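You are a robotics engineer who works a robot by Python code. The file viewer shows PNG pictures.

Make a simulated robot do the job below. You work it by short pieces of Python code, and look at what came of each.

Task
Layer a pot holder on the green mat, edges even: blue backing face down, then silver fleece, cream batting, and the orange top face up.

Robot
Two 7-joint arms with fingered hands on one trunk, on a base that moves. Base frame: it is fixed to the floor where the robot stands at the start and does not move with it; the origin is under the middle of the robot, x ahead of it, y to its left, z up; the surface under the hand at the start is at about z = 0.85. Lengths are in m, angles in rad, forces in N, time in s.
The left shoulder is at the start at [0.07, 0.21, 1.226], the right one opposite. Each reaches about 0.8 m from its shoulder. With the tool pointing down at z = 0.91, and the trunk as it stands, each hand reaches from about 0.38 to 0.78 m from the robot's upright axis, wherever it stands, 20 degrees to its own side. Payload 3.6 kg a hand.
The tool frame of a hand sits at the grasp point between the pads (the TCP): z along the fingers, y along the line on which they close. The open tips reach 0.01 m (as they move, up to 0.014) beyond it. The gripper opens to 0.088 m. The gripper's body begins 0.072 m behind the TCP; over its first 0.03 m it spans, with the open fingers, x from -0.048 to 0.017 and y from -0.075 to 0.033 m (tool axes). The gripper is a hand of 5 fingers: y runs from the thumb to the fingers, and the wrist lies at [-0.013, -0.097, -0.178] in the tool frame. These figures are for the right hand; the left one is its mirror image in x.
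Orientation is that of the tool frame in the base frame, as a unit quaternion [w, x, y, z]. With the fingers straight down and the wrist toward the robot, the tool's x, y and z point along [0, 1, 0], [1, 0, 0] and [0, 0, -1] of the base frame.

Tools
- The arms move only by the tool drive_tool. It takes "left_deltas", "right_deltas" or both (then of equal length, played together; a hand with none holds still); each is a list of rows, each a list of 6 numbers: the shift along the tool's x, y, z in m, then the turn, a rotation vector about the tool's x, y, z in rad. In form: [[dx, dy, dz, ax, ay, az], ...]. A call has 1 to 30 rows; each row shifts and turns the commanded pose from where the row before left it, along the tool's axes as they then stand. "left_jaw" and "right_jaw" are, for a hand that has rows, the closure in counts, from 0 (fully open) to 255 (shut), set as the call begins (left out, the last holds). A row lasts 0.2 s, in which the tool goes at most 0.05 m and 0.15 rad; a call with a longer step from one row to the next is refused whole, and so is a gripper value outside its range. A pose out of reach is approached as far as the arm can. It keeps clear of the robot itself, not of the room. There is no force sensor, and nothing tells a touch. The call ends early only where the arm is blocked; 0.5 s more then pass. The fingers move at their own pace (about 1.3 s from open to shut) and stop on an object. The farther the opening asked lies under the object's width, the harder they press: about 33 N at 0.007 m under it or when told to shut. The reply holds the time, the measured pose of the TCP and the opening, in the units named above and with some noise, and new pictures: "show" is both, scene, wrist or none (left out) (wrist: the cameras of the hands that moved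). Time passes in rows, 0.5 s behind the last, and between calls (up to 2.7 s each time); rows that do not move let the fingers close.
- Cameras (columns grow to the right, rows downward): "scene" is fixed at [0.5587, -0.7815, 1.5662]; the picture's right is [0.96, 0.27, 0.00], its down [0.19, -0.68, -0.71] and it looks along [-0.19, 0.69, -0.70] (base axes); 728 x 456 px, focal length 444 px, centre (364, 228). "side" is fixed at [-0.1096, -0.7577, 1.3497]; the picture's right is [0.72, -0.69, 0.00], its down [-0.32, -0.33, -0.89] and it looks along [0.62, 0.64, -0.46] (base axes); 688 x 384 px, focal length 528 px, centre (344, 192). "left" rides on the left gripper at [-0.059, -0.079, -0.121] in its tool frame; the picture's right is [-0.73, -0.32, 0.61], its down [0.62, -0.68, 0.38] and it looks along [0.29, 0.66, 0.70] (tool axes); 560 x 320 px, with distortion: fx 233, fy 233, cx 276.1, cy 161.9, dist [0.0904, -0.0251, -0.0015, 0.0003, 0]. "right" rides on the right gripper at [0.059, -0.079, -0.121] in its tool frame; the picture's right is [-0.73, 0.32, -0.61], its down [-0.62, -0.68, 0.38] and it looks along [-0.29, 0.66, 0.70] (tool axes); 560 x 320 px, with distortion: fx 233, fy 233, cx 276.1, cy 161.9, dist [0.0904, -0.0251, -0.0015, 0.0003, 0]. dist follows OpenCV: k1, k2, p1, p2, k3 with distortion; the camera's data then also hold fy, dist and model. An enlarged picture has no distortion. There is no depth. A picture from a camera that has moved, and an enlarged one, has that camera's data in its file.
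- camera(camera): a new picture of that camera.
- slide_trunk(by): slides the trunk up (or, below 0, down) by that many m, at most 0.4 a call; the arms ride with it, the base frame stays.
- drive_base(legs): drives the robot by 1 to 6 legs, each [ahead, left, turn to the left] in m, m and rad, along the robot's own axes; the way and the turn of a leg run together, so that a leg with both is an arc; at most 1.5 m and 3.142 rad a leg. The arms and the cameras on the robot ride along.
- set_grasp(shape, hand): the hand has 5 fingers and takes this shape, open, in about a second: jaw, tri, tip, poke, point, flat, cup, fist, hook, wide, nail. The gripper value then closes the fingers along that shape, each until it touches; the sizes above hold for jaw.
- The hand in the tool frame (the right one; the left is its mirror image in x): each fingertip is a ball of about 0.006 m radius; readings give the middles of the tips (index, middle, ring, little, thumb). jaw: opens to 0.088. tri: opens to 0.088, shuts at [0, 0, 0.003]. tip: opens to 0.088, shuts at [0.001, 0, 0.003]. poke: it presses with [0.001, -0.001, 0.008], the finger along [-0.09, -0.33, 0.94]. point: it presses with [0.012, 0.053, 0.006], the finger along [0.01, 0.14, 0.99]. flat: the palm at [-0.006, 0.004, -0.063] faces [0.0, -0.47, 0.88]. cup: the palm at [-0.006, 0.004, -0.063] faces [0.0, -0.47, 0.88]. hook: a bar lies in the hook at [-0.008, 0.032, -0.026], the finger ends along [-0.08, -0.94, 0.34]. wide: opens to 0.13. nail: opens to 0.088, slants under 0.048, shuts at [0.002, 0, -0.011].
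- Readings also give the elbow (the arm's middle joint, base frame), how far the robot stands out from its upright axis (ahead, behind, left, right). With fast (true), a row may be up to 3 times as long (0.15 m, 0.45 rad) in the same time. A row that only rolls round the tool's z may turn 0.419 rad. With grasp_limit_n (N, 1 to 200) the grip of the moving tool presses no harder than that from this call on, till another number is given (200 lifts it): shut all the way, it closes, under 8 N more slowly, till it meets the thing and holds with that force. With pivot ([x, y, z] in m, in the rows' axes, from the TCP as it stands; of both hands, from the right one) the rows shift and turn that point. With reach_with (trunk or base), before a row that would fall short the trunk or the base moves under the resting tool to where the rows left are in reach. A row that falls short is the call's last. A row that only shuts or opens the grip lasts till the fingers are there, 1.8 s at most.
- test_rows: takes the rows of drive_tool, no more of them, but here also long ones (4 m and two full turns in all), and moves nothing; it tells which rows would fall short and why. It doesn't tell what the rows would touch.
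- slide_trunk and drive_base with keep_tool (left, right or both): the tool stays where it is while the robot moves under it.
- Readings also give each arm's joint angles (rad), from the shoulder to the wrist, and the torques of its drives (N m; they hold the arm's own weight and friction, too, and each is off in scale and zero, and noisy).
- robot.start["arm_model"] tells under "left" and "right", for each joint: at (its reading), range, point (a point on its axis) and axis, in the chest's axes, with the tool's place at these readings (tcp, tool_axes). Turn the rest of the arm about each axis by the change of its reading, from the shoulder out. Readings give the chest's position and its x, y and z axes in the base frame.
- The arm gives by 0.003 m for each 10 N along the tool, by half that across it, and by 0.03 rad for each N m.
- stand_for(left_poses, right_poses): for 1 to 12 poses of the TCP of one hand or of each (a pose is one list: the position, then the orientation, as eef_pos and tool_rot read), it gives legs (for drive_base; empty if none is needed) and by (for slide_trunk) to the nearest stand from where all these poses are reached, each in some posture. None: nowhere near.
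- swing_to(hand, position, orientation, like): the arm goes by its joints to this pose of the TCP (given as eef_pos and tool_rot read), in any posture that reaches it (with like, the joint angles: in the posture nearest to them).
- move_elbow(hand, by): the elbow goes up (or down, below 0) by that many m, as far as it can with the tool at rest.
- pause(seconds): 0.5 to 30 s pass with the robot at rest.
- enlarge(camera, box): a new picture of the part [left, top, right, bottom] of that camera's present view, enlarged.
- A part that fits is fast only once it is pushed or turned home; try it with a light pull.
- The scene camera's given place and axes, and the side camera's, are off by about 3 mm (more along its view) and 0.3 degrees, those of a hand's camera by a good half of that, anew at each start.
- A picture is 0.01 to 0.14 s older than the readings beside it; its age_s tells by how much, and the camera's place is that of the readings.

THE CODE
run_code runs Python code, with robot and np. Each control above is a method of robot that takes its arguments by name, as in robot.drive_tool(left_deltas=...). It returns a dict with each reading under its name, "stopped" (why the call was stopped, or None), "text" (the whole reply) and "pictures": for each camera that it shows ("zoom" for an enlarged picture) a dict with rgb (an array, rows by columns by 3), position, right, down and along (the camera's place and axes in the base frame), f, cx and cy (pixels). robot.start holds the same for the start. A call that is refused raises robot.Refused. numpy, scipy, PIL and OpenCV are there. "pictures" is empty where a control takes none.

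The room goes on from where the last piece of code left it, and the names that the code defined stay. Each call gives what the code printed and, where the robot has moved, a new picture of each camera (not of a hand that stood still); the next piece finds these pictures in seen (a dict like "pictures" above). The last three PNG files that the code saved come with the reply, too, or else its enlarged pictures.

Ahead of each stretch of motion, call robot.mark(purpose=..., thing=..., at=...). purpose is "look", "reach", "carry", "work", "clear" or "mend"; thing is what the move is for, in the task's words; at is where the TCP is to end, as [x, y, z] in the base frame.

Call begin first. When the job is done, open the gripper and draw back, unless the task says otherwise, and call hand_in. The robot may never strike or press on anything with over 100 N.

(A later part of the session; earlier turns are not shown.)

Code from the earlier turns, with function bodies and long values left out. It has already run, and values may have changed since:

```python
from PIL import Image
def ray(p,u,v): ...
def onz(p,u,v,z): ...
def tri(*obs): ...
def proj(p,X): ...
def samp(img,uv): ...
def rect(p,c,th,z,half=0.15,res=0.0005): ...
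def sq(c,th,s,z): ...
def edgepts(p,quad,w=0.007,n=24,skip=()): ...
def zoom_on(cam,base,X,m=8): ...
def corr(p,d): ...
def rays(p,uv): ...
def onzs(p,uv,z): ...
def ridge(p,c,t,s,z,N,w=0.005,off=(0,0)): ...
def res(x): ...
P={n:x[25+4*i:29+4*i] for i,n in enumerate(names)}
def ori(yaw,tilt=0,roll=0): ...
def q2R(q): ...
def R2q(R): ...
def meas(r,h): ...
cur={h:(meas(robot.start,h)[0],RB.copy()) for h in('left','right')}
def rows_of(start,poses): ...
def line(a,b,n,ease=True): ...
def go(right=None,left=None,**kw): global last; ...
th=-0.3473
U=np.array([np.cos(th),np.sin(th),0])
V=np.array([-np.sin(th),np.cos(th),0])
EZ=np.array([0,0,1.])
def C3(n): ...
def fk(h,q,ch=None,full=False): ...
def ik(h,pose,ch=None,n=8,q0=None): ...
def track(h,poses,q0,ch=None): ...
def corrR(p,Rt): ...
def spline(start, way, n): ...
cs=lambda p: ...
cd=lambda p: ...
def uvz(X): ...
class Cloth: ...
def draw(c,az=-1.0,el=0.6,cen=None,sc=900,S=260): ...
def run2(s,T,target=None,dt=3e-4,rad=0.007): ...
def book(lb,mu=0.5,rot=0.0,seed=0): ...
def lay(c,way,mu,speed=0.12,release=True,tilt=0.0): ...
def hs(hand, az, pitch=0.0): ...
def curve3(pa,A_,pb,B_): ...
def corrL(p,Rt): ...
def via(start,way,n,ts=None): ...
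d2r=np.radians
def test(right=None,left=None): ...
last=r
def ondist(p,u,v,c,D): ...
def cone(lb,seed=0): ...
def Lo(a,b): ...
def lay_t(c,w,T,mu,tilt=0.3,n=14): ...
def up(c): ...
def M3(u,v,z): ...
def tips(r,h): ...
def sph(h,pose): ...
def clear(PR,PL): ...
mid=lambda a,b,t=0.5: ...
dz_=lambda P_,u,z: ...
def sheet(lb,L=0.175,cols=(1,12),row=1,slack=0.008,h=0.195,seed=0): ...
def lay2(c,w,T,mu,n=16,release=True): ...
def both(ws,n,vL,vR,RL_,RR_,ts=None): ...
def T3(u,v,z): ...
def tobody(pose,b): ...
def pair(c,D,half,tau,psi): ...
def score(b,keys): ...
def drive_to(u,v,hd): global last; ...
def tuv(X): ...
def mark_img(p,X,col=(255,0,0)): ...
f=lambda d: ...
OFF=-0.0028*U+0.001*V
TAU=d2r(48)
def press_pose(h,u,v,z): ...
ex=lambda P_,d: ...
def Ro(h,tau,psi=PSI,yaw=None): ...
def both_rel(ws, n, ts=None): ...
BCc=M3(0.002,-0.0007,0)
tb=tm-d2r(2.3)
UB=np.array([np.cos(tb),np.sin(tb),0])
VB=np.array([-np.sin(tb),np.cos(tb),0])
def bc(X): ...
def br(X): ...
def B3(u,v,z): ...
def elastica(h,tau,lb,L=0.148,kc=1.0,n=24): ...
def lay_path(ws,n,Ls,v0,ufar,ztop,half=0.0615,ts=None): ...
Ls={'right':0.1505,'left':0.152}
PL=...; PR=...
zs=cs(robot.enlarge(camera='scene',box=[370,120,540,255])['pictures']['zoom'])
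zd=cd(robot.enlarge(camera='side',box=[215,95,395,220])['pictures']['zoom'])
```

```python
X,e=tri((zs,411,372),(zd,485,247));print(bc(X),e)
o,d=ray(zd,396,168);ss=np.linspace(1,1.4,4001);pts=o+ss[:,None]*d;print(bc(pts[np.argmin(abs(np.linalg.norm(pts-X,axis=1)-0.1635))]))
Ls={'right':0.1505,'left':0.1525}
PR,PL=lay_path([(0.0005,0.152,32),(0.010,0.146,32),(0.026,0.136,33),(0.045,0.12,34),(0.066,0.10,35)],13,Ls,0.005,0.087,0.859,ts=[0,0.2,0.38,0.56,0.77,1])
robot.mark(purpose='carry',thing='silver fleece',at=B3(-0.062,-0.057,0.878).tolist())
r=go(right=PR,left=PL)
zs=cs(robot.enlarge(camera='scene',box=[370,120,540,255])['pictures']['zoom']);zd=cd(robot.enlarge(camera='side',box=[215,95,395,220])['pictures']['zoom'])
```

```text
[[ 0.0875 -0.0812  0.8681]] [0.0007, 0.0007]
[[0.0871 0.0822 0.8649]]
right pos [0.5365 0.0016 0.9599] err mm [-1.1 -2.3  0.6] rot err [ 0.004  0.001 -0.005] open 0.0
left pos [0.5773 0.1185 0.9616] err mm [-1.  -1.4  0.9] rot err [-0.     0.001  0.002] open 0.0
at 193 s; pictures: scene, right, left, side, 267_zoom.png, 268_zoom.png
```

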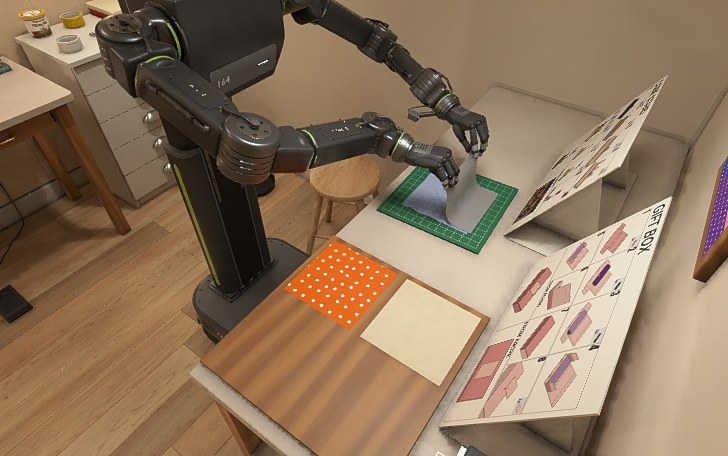

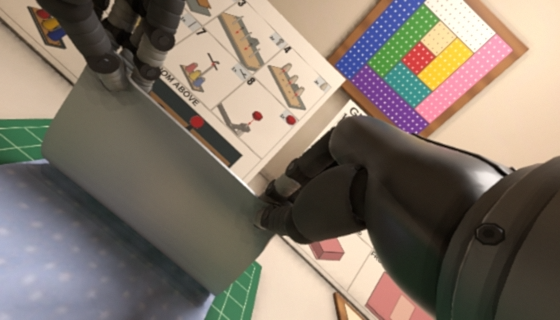

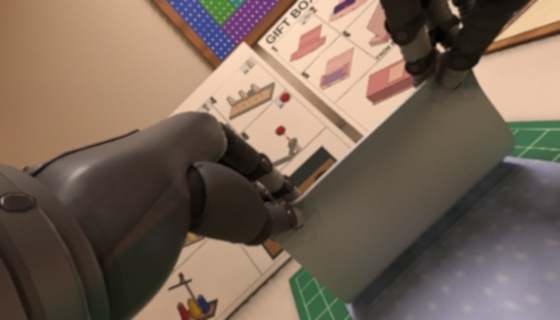

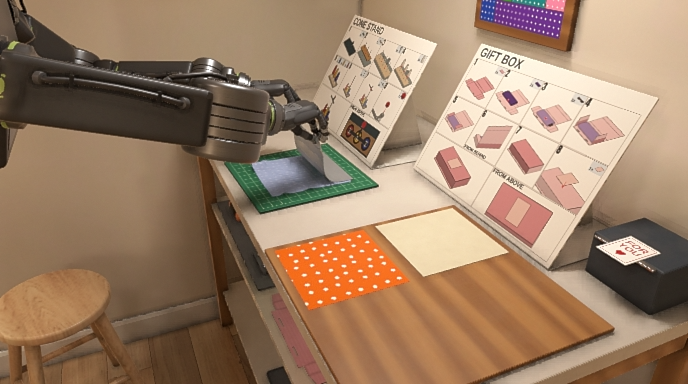

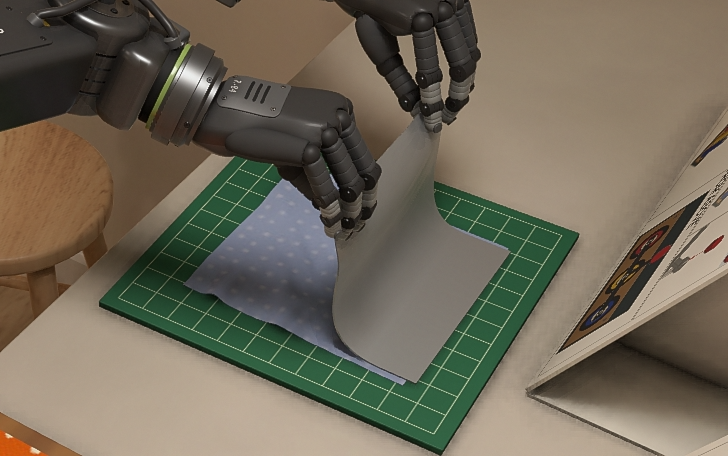

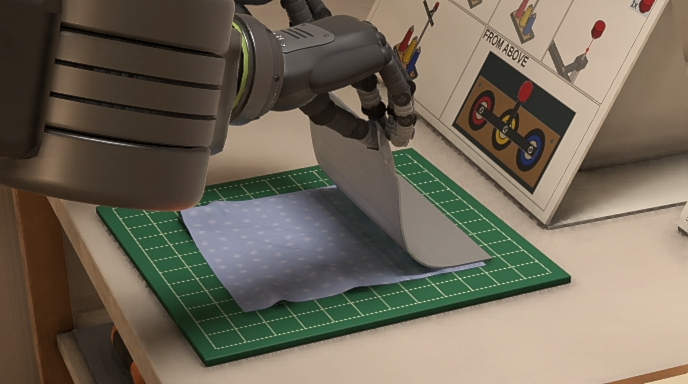

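```python
print('silver',bc(onzs(zs,[(416,381),(509,252)],0.8595)))
Ls={'right':0.1505,'left':0.151}
PR,PL=lay_path([(0.092,0.08,36),(0.113,0.06,37),(0.130,0.04,36),(0.142,0.021,34)],12,Ls,0.005,0.084,0.859)
r=go(right=PR,left=PL)
zs=cs(robot.enlarge(camera='scene',box=[370,120,540,255])['pictures']['zoom']);zd=cd(robot.enlarge(camera='side',box=[215,95,395,220])['pictures']['zoom'])
Image.fromarray(rect(zs,BCc,tb,0.859,0.13,0.0003)).save('a.png')
```

```text
silver [[ 0.0918 -0.0792  0.8595]
 [ 0.0887  0.0806  0.8595]]
right pos [0.462  0.0311 0.8795] err mm [-1.   0.5 -0.6] rot err [ 0.002 -0.005 -0.003] open 0.0
left pos [0.5028 0.1456 0.8801] err mm [-1.3 -0.9 -0. ] rot err [ 0.004 -0.002 -0.001] open 0.0
at 196 s; pictures: scene, right, left, side, a.png
```

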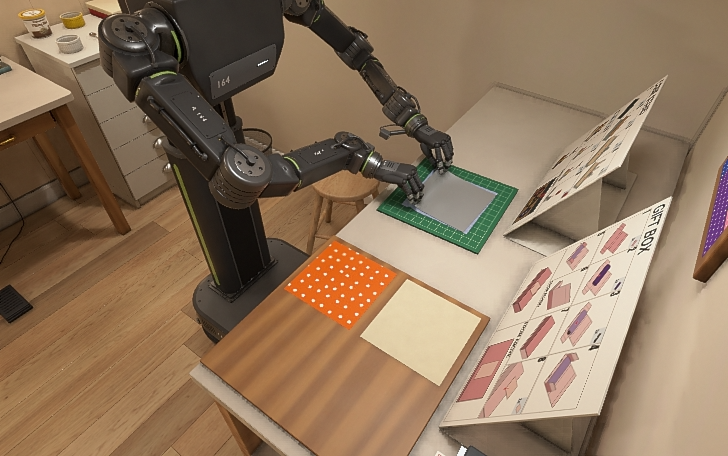

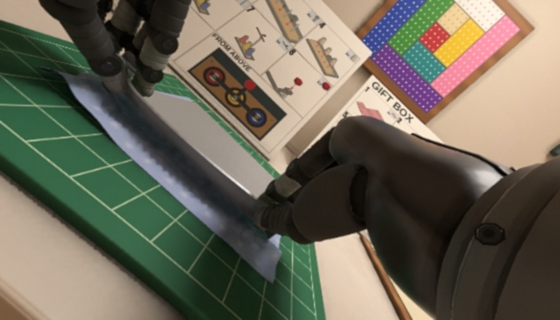

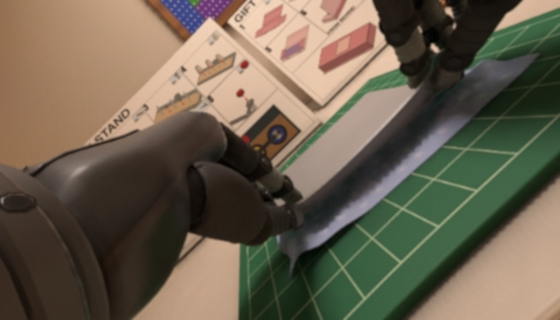

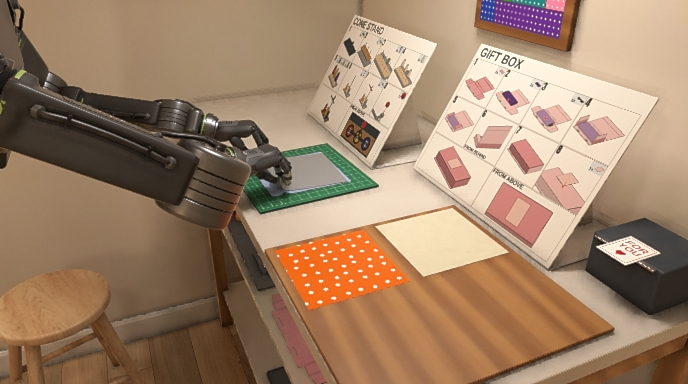

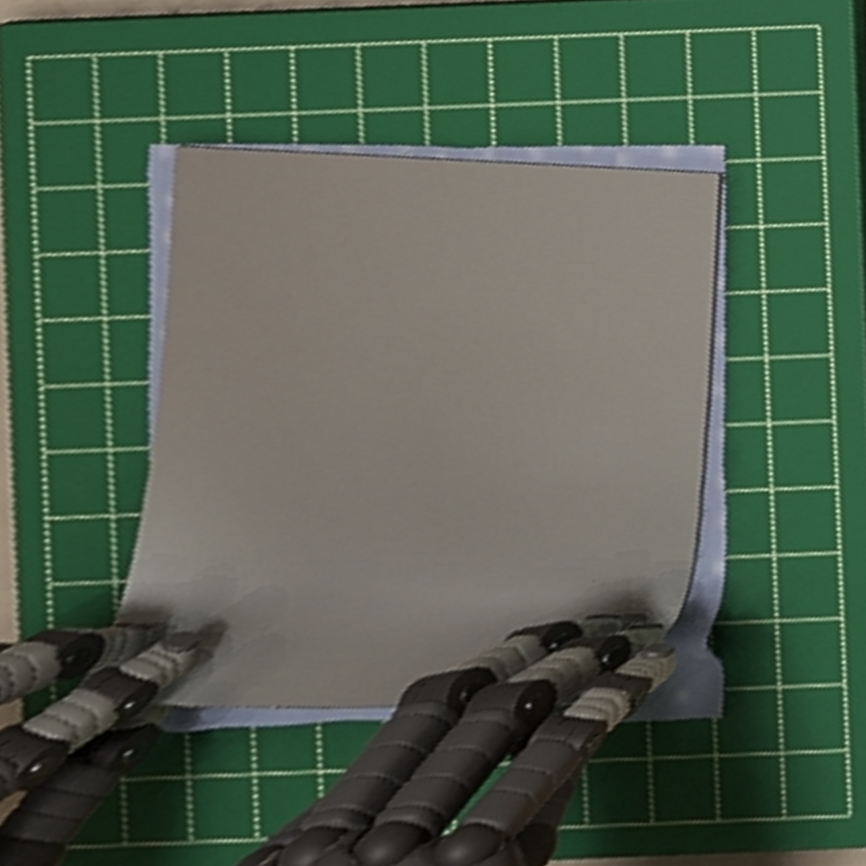

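```python
PR=line(cur['right'],ex(cur['right'],UB*0.002-VB*0.003),4);PL=line(cur['left'],ex(cur['left'],-UB*0.0045-VB*0.003),4)
r=go(right=PR,left=PL)
zs=cs(robot.enlarge(camera='scene',box=[370,120,540,255])['pictures']['zoom'])
Image.fromarray(rect(zs,BCc,tb,0.859,0.13,0.0003)).save('a.png')
```

```text
right pos [0.4639 0.0268 0.88  ] err mm [ 0.  -0.3 -0.1] rot err [ 0.003 -0.006 -0.002] open 0.0
left pos [0.4979 0.1444 0.8785] err mm [-0.9 -0.8 -1.6] rot err [ 0.003 -0.    -0.003] open 0.0
at 197 s; pictures: scene, right, left, side, a.png
```

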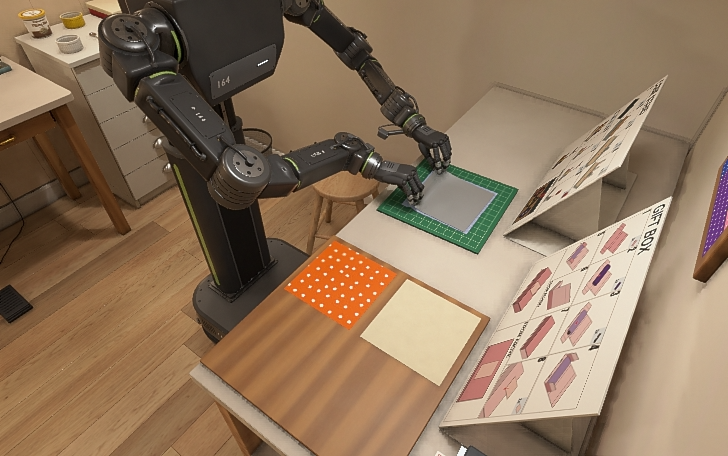

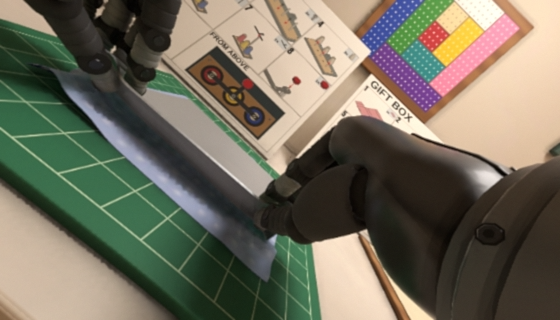

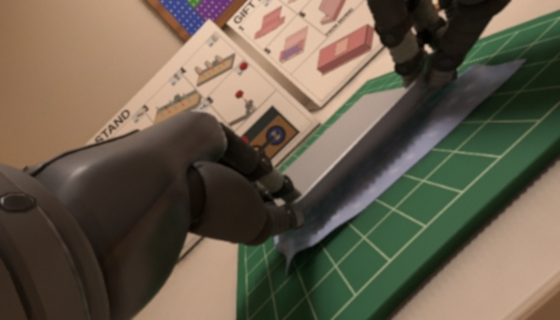

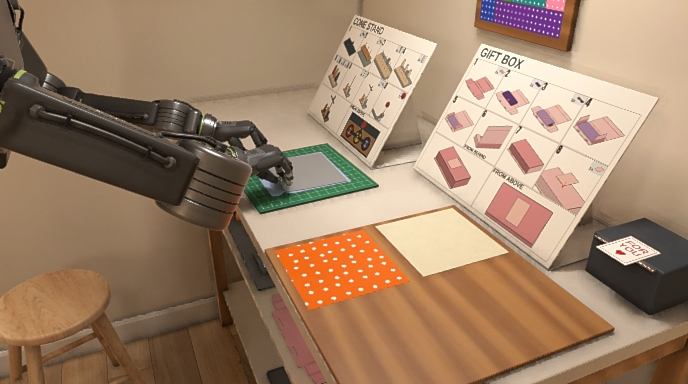

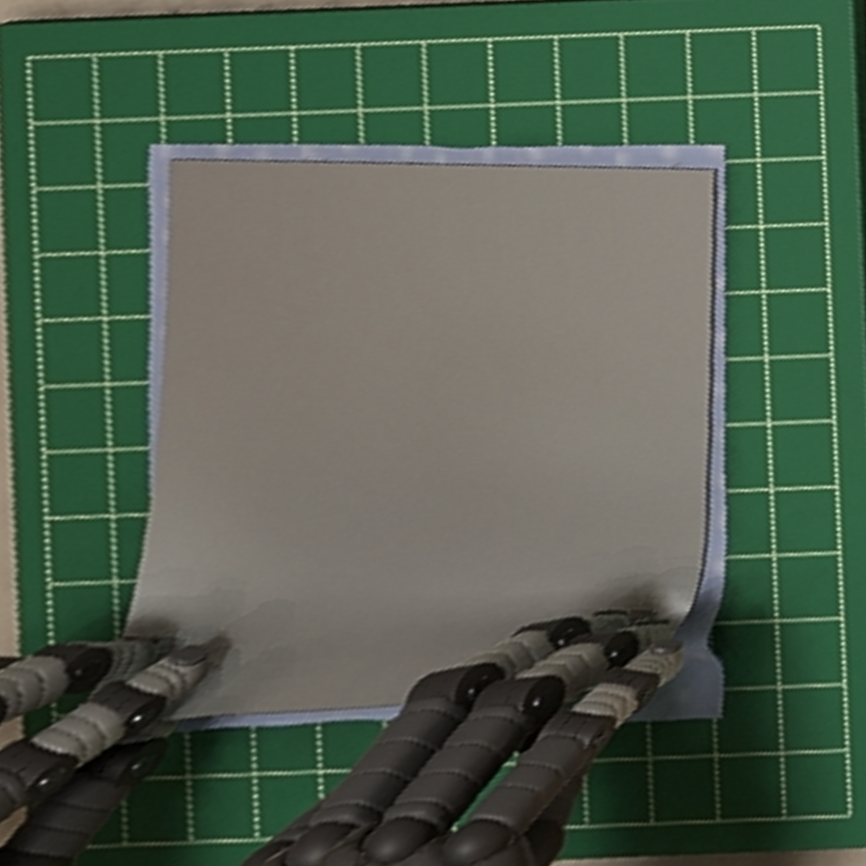

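```python
def release(back=0.03,jaw=195):
    out=[]
    for h in('right','left'):
        c_=cur[h]
        out.append([ex(c_,EZ*0.002),ex(c_,EZ*0.005),ex(c_,EZ*0.007-UB*0.003)]+via(ex(c_,EZ*0.007-UB*0.003),[ex(c_,EZ*0.009-UB*back*0.6),ex(c_,EZ*0.016-UB*back),ex(c_,EZ*0.06-UB*(back+0.012))],9,[0,0.33,0.6,1]))
    if test(*out):return go(right=out[0],left=out[1],right_jaw=jaw,left_jaw=jaw)
robot.mark(purpose='clear',thing='silver fleece',at=(cur['right'][0]+EZ*0.06-UB*0.042).tolist())
r=release()
zs=cs(robot.enlarge(camera='scene',box=[370,140,530,255])['pictures']['zoom']);zd=cd(robot.enlarge(camera='side',box=[215,125,385,225])['pictures']['zoom'])
Image.fromarray(rect(zs,BCc,tb,0.859,0.13,0.0003)).save('a.png');Image.fromarray(zs['rgb']).save('b.png');Image.fromarray(zd['rgb']).save('c.png')
```

```text
every row is in reach
right pos [0.4238 0.0404 0.9393] err mm [-0.6 -0.9 -0.8] rot err [-0.    -0.001 -0.005] open 0.022
left pos [0.4585 0.1596 0.9391] err mm [-0.8  0.2 -1. ] rot err [ 0.004 -0.002 -0.001] open 0.0203
at 200 s; pictures: scene, right, left, side, a.png, b.png, c.png
```

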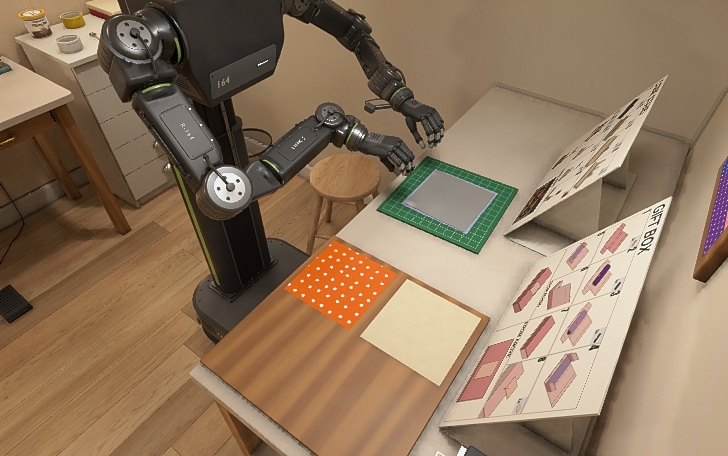

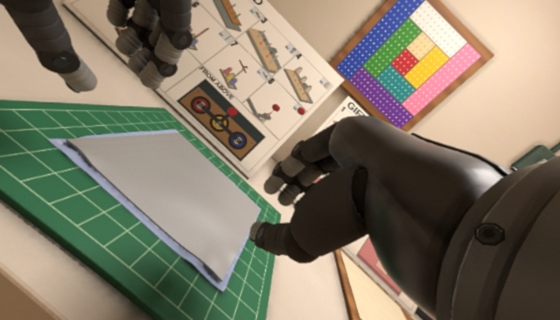

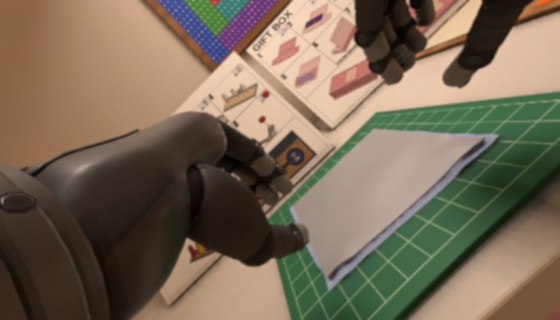

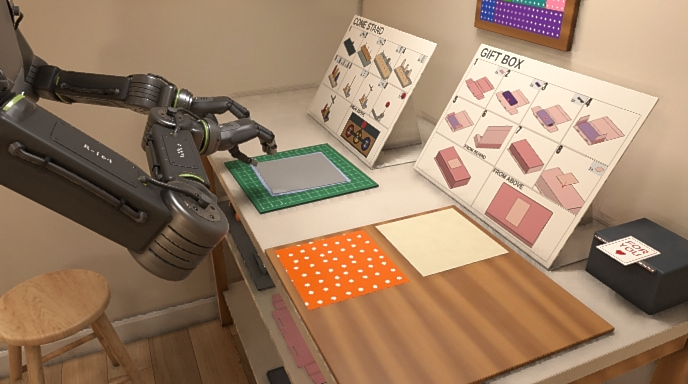

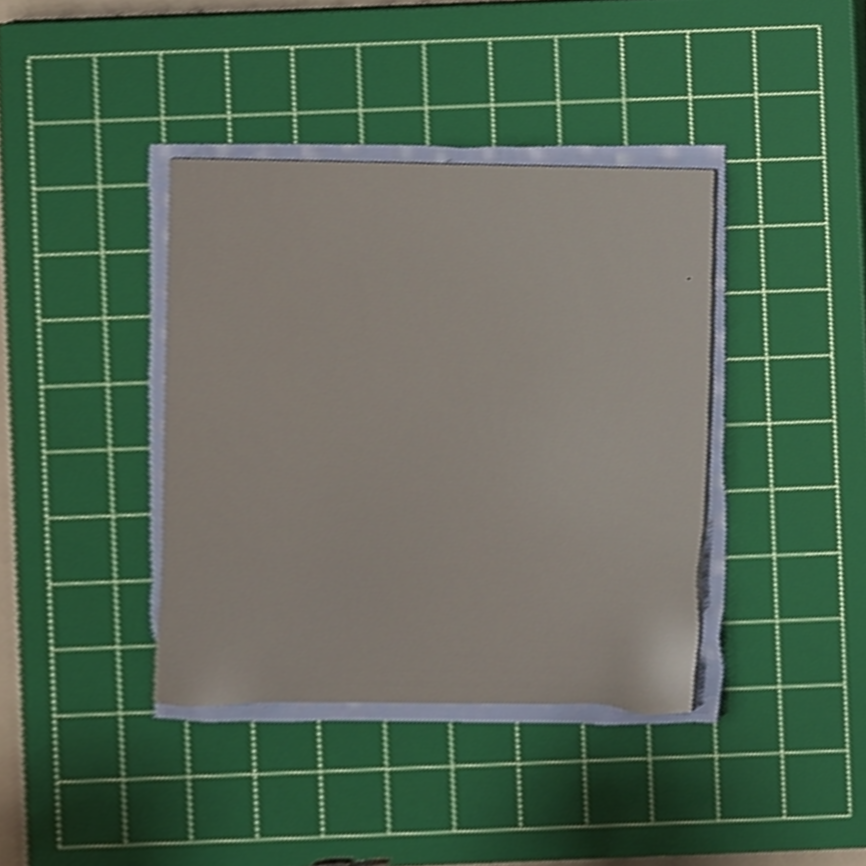

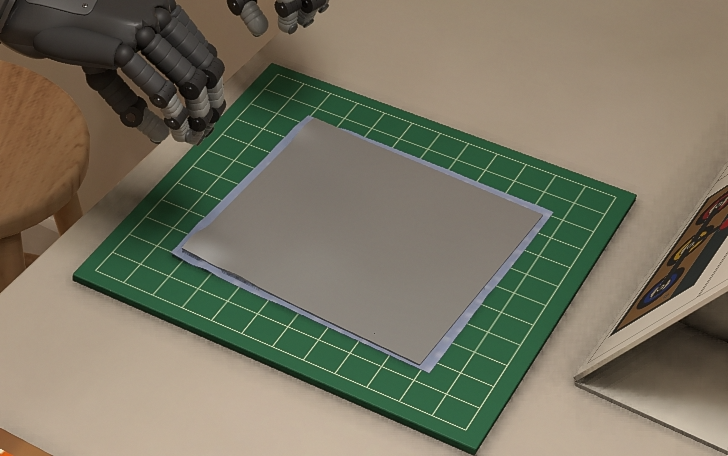

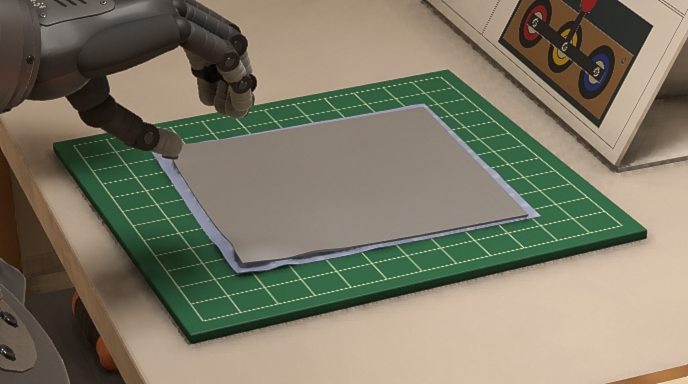

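```python
robot.mark(purpose='reach',thing='cream batting',at=T3(0.53,-0.185,0.878).tolist())
r=drive_to(-0.085,-0.18,th)
vc=C3('cream')@V+0.001;uc=C3('cream')@U-P['cream'][3]/2-0.0028;print(uc,vc)
Rs={h:Ro(h,d2r(-10),psi=d2r(30)) for h in('right','left')}
FS={'right':np.array([-0.002,0.0285,0.003]),'left':np.array([0.002,0.0285,0.003])}
def sp_(h,u,v,z):return (T3(u,v+(-1 if h=='right' else 1)*0.052,z)-Rs[h]@FS[h],Rs[h])
zt=0.8585+0.002+0.006
PP={h:via(cur[h],[(sp_(h,uc-0.03,vc+0.03,zt+0.06)[0],mid(cur[h],sp_(h,0,0,0),0.65)),sp_(h,uc+0.027,vc,zt+0.008)],14,[0,0.55,1]) for h in('right','left')}
ext={h:[sp_(h,uc+0.027,vc,zt),sp_(h,uc+0.015,vc-0.18,zt),sp_(h,0.337,vc-0.187,zt),(T3(0.3215,vc-0.187+(-1 if h=='right' else 1)*0.0617,0.864),Ro(h,TAU))] for h in('right','left')}
print(clear(PP['right']+ext['right'],PP['left']+ext['left']))
if test(PP['right']+ext['right'],PP['left']+ext['left']):
    r=go(right=PP['right'],left=PP['left'],right_jaw=125,left_jaw=125);print(tuv(tips(r,'right')),tuv(tips(r,'left')),r['right_joint angles'],r['left_joint angles'])
```

```text
base -0.08836762221700638 -0.17513313034292635 -19.82433971152648 None
left [[0.3882 0.0653 0.9381]]
right [[ 0.3966 -0.0567  0.9395]]
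0.5298425954397479 -0.1136982910202163
[0.031 0.034 0.037 0.04  0.042 0.043 0.044 0.043 0.042 0.041 0.039 0.038 0.036 0.035 0.035 0.035 0.035 0.035]
every row is in reach
right pos [ 0.4382 -0.3515  0.8819] err mm [-1.5 -3.3 -0.5] rot err [ 0.008 -0.005 -0.006] open 0.044
left pos [ 0.4823 -0.232   0.8839] err mm [-1.  -4.2  1.5] rot err [ 0.003 -0.003 -0.003] open 0.0446
[[ 0.5526 -0.1635  0.8749]
 [ 0.5598 -0.1757  0.8739]
 [ 0.5678 -0.1877  0.8765]
 [ 0.5769 -0.1965  0.8861]
 [ 0.5066 -0.1952  0.885 ]] [[ 0.553  -0.0713  0.8759]
 [ 0.5611 -0.0608  0.8749]
 [ 0.5692 -0.0482  0.879 ]
 [ 0.5781 -0.0384  0.8886]
 [ 0.5069 -0.0396  0.8858]] [1.121, 0.213, -1.279, 1.086, 0.942, -1.066, 0.347] [0.941, 0.41, -0.951, 1.236, 0.874, -1.187, 0.091]
at 206 s; pictures: scene, right, left, side
```

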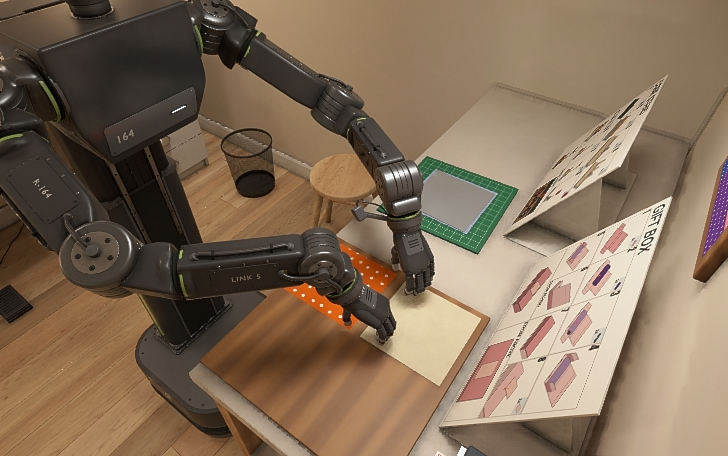

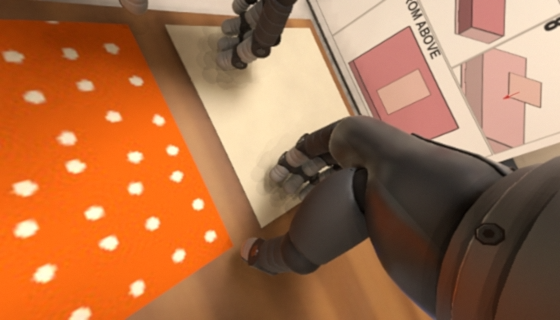

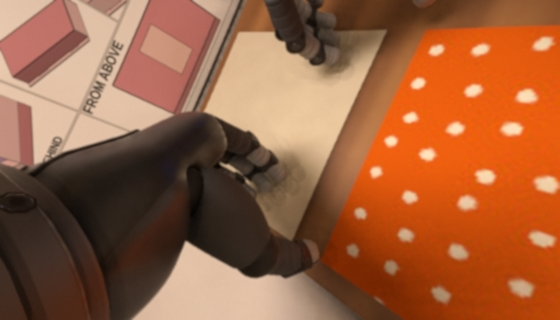

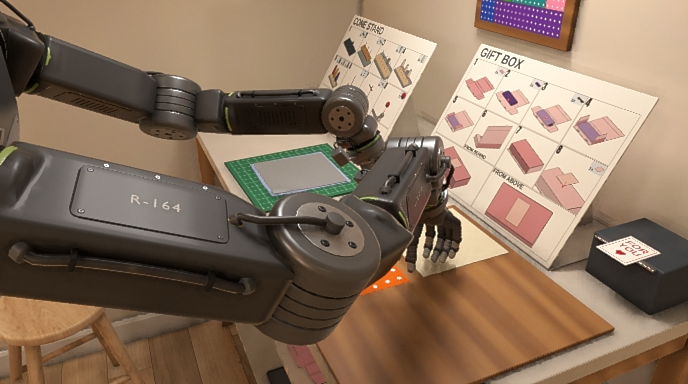

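```python
robot.mark(purpose='work',thing='cream batting',at=T3(0.31,-0.37,0.872).tolist())
aR=ex(cur['right'],-EZ*0.0098);aL=ex(cur['left'],-EZ*0.0108)
dS=-V*0.184-U*0.004
PR=line(cur['right'],aR,3)+[aR]+line(aR,ex(aR,dS),13);PL=line(cur['left'],aL,3)+[aL]+line(aL,ex(aL,dS),13)
r=go(right=PR,left=PL);print(tuv(tips(r,'right')),tuv(tips(r,'left')),r['right_joint torques'],r['left_joint torques'])
zs=cs(robot.enlarge(camera='scene',box=[240,280,480,456])['pictures']['zoom'])
```

```text
right pos [ 0.3713 -0.5243  0.8723] err mm [-2.  -4.5 -0.3] rot err [ 0.007 -0.001 -0.004] open 0.0445
left pos [ 0.4159 -0.4032  0.8733] err mm [-1.  -3.8  1.7] rot err [ 0.002 -0.005 -0.002] open 0.0446
[[ 0.5477 -0.348   0.8652]
 [ 0.5556 -0.3609  0.8641]
 [ 0.5638 -0.3728  0.8668]
 [ 0.5728 -0.3816  0.8764]
 [ 0.5026 -0.3805  0.8756]] [[ 0.5488 -0.2549  0.8654]
 [ 0.5562 -0.2432  0.865 ]
 [ 0.5651 -0.2317  0.8685]
 [ 0.5739 -0.2219  0.8781]
 [ 0.5027 -0.2232  0.8752]] [13.7, 3.21, 3.5, 1.81, -0.17, 0.01, -0.18] [18.4, -2.98, 2.1, 2.11, 0.2, 0.12, -0.04]
at 210 s; pictures: scene, right, left, side, 287_zoom.png
```

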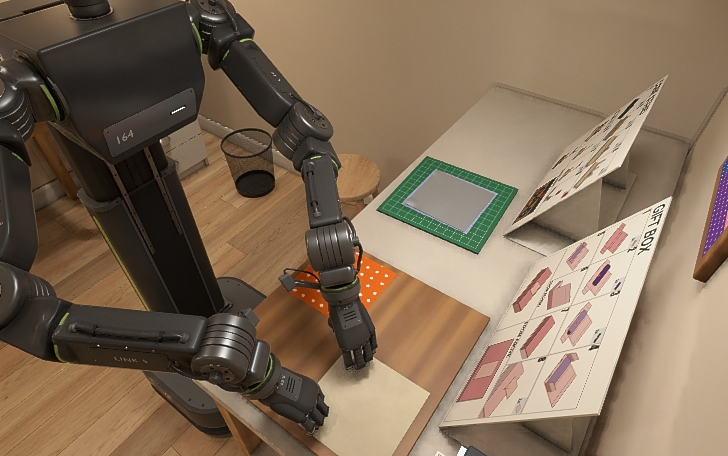

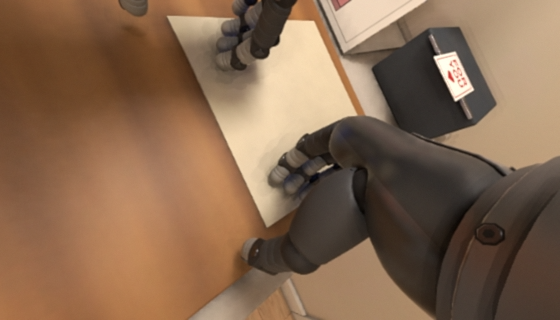

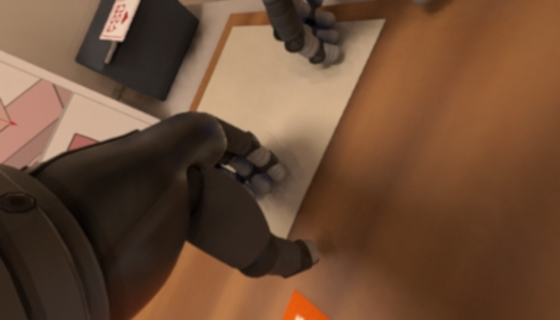

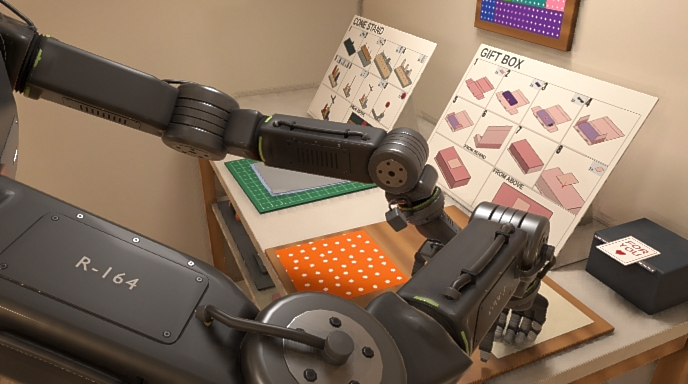

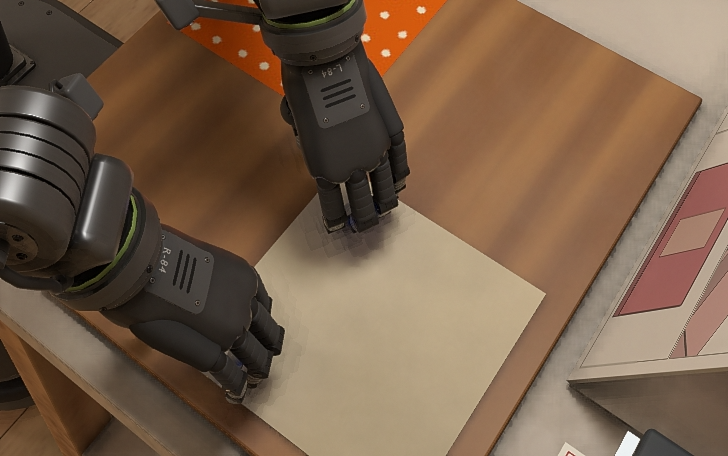

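```python
q=tuv(onzs(zs,[(546,293),(446,455),(255,266),(318,193)],0.8605)+OFF);print(q)
dS=-U*(q[0,0]-0.1632-0.311)-EZ*0.0007;print(tuv(dS))
PR=line(cur['right'],ex(cur['right'],dS),15);PL=line(cur['left'],ex(cur['left'],dS),15)
if test(PR,PL):
    r=go(right=PR,left=PL);print(tuv(tips(r,'right')),tuv(tips(r,'left')),r['right_joint angles'],r['left_joint angles'])
    zs=cs(robot.enlarge(camera='scene',box=[170,270,370,420])['pictures']['zoom'])
```

```text
[[ 0.6865 -0.214   0.8605]
 [ 0.6875 -0.3318  0.8605]
 [ 0.5249 -0.3077  0.8605]
 [ 0.5262 -0.2427  0.8605]]
[[-0.2123  0.     -0.0007]]
every row is in reach
right pos [ 0.1749 -0.4518  0.873 ] err mm [ 1.2 -4.2  1.1] rot err [ 0.004 -0.009 -0.006] open 0.0437
left pos [ 0.2159 -0.33    0.874 ] err mm [-1.4 -2.9  3.1] rot err [-0.004 -0.012  0.   ] open 0.0453
[[ 0.3391 -0.3481  0.8655]
 [ 0.3464 -0.3596  0.8651]
 [ 0.3544 -0.3716  0.8678]
 [ 0.3634 -0.3804  0.8775]
 [ 0.2932 -0.3791  0.876 ]] [[ 0.3373 -0.2551  0.8651]
 [ 0.3435 -0.2429  0.8671]
 [ 0.3521 -0.2309  0.8695]
 [ 0.3608 -0.2211  0.8792]
 [ 0.2897 -0.2225  0.8756]] [0.773, 1.108, -1.258, 2.185, 0.775, -1.028, 0.639] [1.227, 0.279, -1.761, 1.888, 0.696, -1.244, 1.258]
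at 214 s; pictures: scene, right, left, side, 291_zoom.png
```

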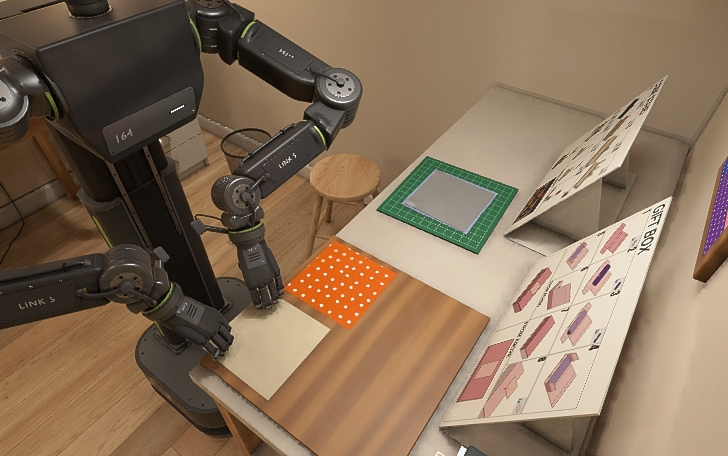

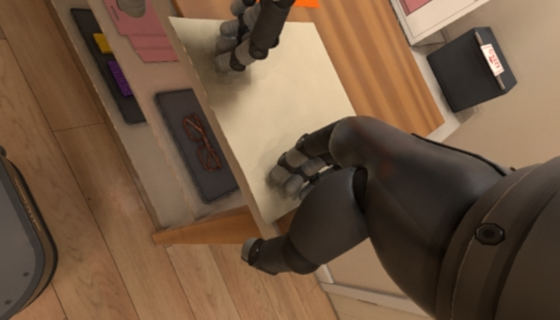

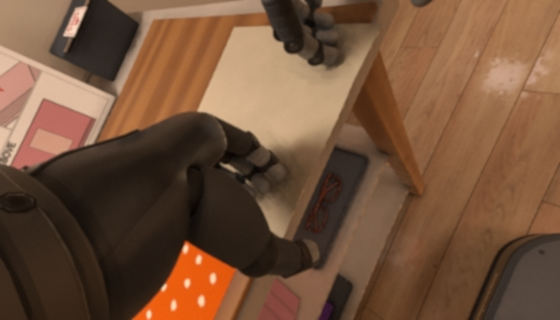

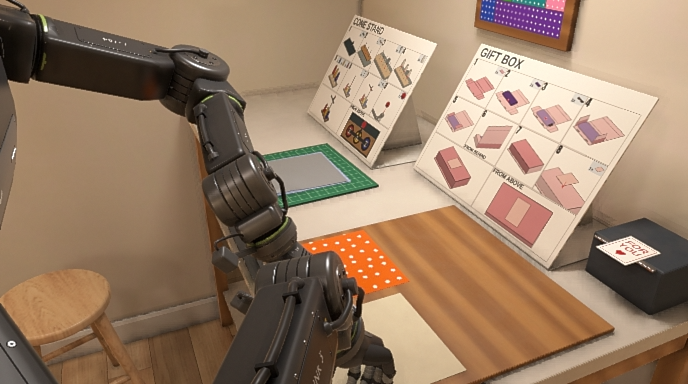

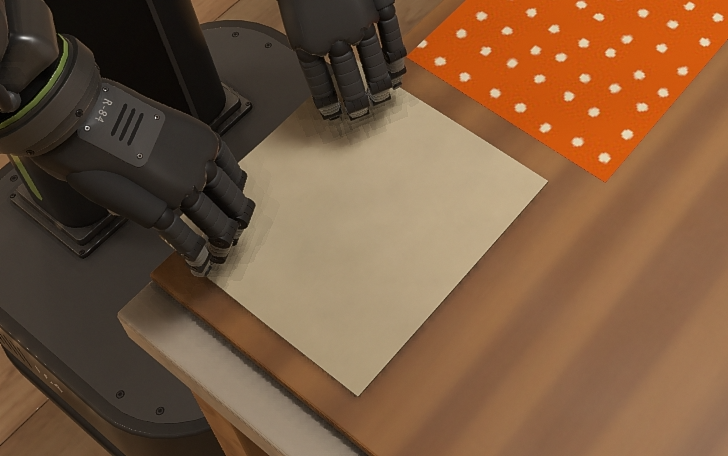

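```python
q=tuv(onzs(zs,[(548,181),(358,396)],0.8605)+OFF);print(q,q[:,0]-0.1632)
ne={'left':q[0,0]-0.1632,'right':q[1,0]-0.1632};vs=q[:,1].mean()
PP={}
for h,sg in(('right',-1),('left',1)):
    b_={'right':np.array([-0.0012,-0.0035,0.0]),'left':np.array([-0.0012,-0.0035,0.0015])}[h]
    a=ex(cur[h],-U*float(np.clip(ne[h]-0.3105,0,0.006)))
    up_=ex(a,EZ*0.010)
    g=(T3(0.3212,vs+sg*0.0617,0.864)-b_,Ro(h,TAU))
    m1=(T3(0.311,vs+sg*0.064,0.876)-b_,mid(a,g,0.55));m2=(T3(0.312,vs+sg*0.0635,0.863)-b_,g[1])
    PP[h]=[a,a,ex(a,EZ*0.005),up_]+via(up_,[m1,m2,g],14,[0,0.42,0.8,1])
    print(h,[tuple(np.round(tuv(p+R@[0,-0.029,0.002])[0,[0,2]],3).tolist()) for p,R in PP[h][3::2]],[round(float((p+R@[0,0.029,0.003])[2]),3) for p,R in PP[h][3::2]])
print(clear(PP['right'],PP['left']))
robot.mark(purpose='reach',thing='cream batting',at=PP['right'][-1][0].tolist())
if test(PP['right'],PP['left']):
    r=go(right=PP['right'],left=PP['left']);print(tuv(tips(r,'right')),tuv(tips(r,'left')),r['right_joint angles'],r['left_joint angles'])
    zr=robot.enlarge(camera='right',box=[170,120,390,280])['pictures']['zoom'];zl=robot.enlarge(camera='left',box=[170,120,390,280])['pictures']['zoom']
    zs=cs(robot.enlarge(camera='scene',box=[170,270,370,420])['pictures']['zoom'])
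```

```text
[[ 0.4778 -0.2151  0.8605]
 [ 0.4784 -0.378   0.8605]] [0.3146 0.3152]
right [(0.286, 0.885), (0.285, 0.881), (0.285, 0.873), (0.287, 0.864), (0.29, 0.851), (0.294, 0.841), (0.298, 0.84), (0.304, 0.841)] [0.874, 0.877, 0.88, 0.884, 0.884, 0.882, 0.883, 0.884]
left [(0.287, 0.884), (0.286, 0.879), (0.285, 0.872), (0.287, 0.862), (0.29, 0.849), (0.294, 0.839), (0.298, 0.839), (0.304, 0.84)] [0.873, 0.876, 0.879, 0.882, 0.883, 0.881, 0.881, 0.882]
[0.035 0.035 0.035 0.035 0.038 0.042 0.046 0.05  0.052 0.053 0.052 0.049 0.044 0.04  0.038 0.037 0.036 0.035]
every row is in reach
right pos [ 0.18   -0.4457  0.8637] err mm [-1.3 -3.  -0.3] rot err [ 0.002 -0.004 -0.   ] open 0.0448
left pos [ 0.2228 -0.3286  0.8632] err mm [-0.5 -1.9  0.7] rot err [ 0.003 -0.002 -0.003] open 0.0449
[[ 0.3404 -0.3478  0.8834]
 [ 0.3438 -0.3611  0.8825]
 [ 0.3459 -0.3754  0.8848]
 [ 0.3429 -0.3888  0.8929]
 [ 0.3036 -0.362   0.8412]] [[ 0.3409 -0.2449  0.8814]
 [ 0.3435 -0.2302  0.8826]
 [ 0.3463 -0.2156  0.8851]
 [ 0.3432 -0.2015  0.8925]
 [ 0.3047 -0.229   0.8394]] [-0.005, 1.047, -1.033, 2.08, -1.351, -0.841, 2.066] [0.36, 0.361, -1.477, 1.847, -1.105, -1.189, 1.585]
at 219 s; pictures: scene, right, left, side, 295_zoom.png, 296_zoom.png, 297_zoom.png
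```

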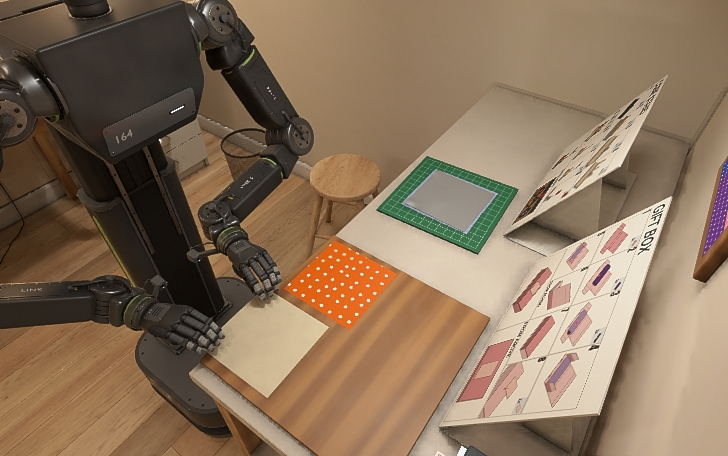

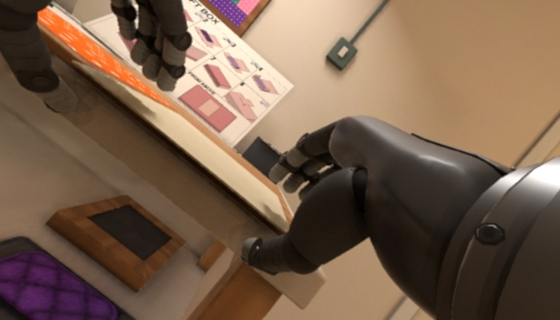

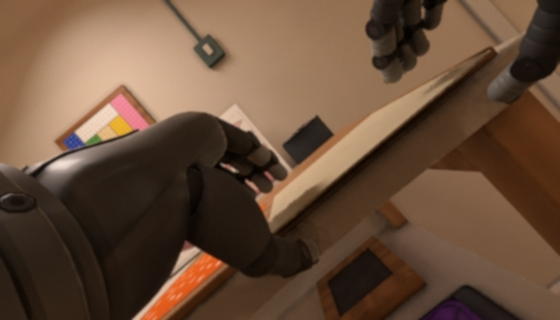

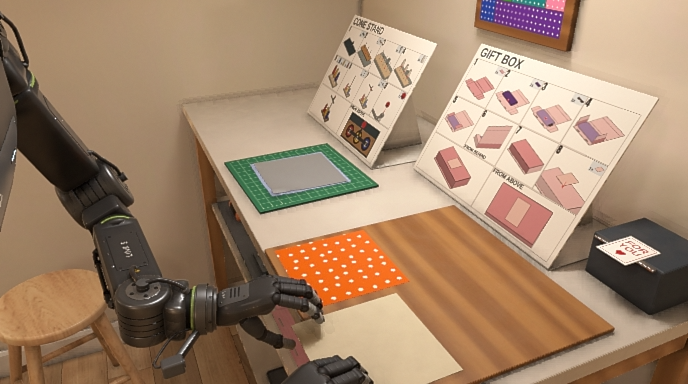

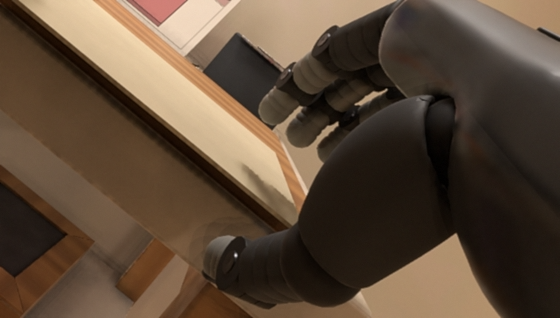

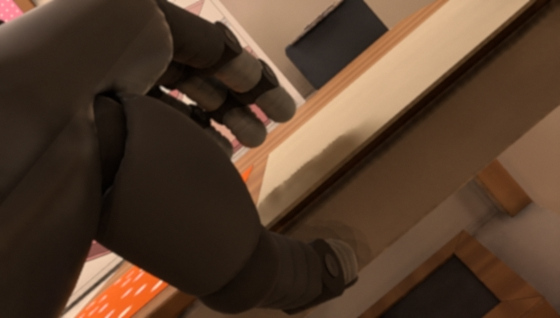

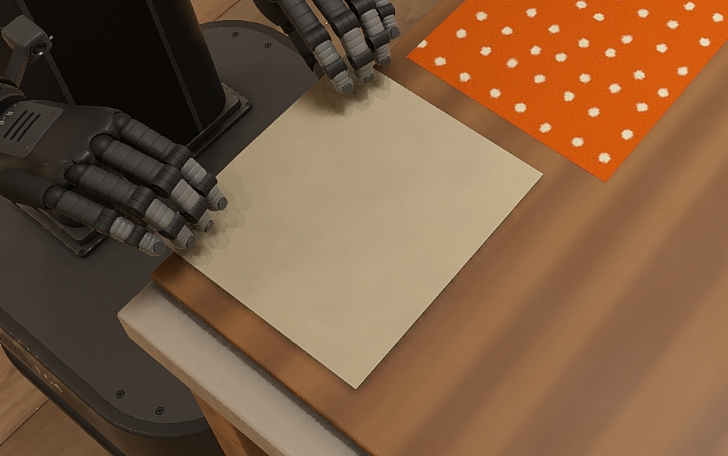

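```python
q=tuv(onzs(zs,[(544,174),(356,389)],0.8605)+OFF);print(q,q[:,0]-0.1632)
pm={h:tuv(meas(last,h)[0])[0] for h in('right','left')};dv=q[:,1].mean()-(pm['right'][1]+pm['left'][1])/2;print(pm,dv)
r=go(right=[ex(cur['right'],V*dv+EZ*0.001-U*0.0003)]*7,left=[ex(cur['left'],V*dv+EZ*0.0015-U*0.0003)]*7,right_jaw=255,left_jaw=255,grasp_limit_n=9)
print(r['right_fingertips'],r['left_fingertips'])
zr=robot.enlarge(camera='right',box=[170,120,390,280])['pictures']['zoom'];zl=robot.enlarge(camera='left',box=[170,120,390,280])['pictures']['zoom']
zs=cs(robot.enlarge(camera='scene',box=[170,270,370,420])['pictures']['zoom'])
```

```text
[[ 0.4728 -0.2127  0.8605]
 [ 0.4748 -0.3759  0.8605]] [0.3096 0.3116]
{'right': array([ 0.321 , -0.3578,  0.8637]), 'left': array([ 0.3213, -0.2331,  0.8632])} 0.0011970011871781372
right pos [ 0.1804 -0.4437  0.8643] err mm [-1.  -2.2 -0.7] rot err [ 0.002 -0.004 -0.   ] open 0.0
left pos [ 0.2223 -0.3268  0.8663] err mm [-1.1 -1.4  2.3] rot err [ 0.001 -0.003 -0.002] open 0.0
[[0.0044, 0.005, 0.0037], [-0.0088, 0.0041, 0.0047], [-0.0227, 0.0011, 0.001], [-0.0363, 0.0007, -0.0101], [0.0013, -0.0087, 0.0036]] [[-0.0049, 0.0027, 0.0032], [0.0107, 0.0041, 0.0065], [0.0248, -0.0013, 0.0001], [0.036, 0.0003, -0.0101], [0.0, -0.0083, 0.0041]]
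at 221 s; pictures: scene, right, left, side, 300_zoom.png, 301_zoom.png, 302_zoom.png
```

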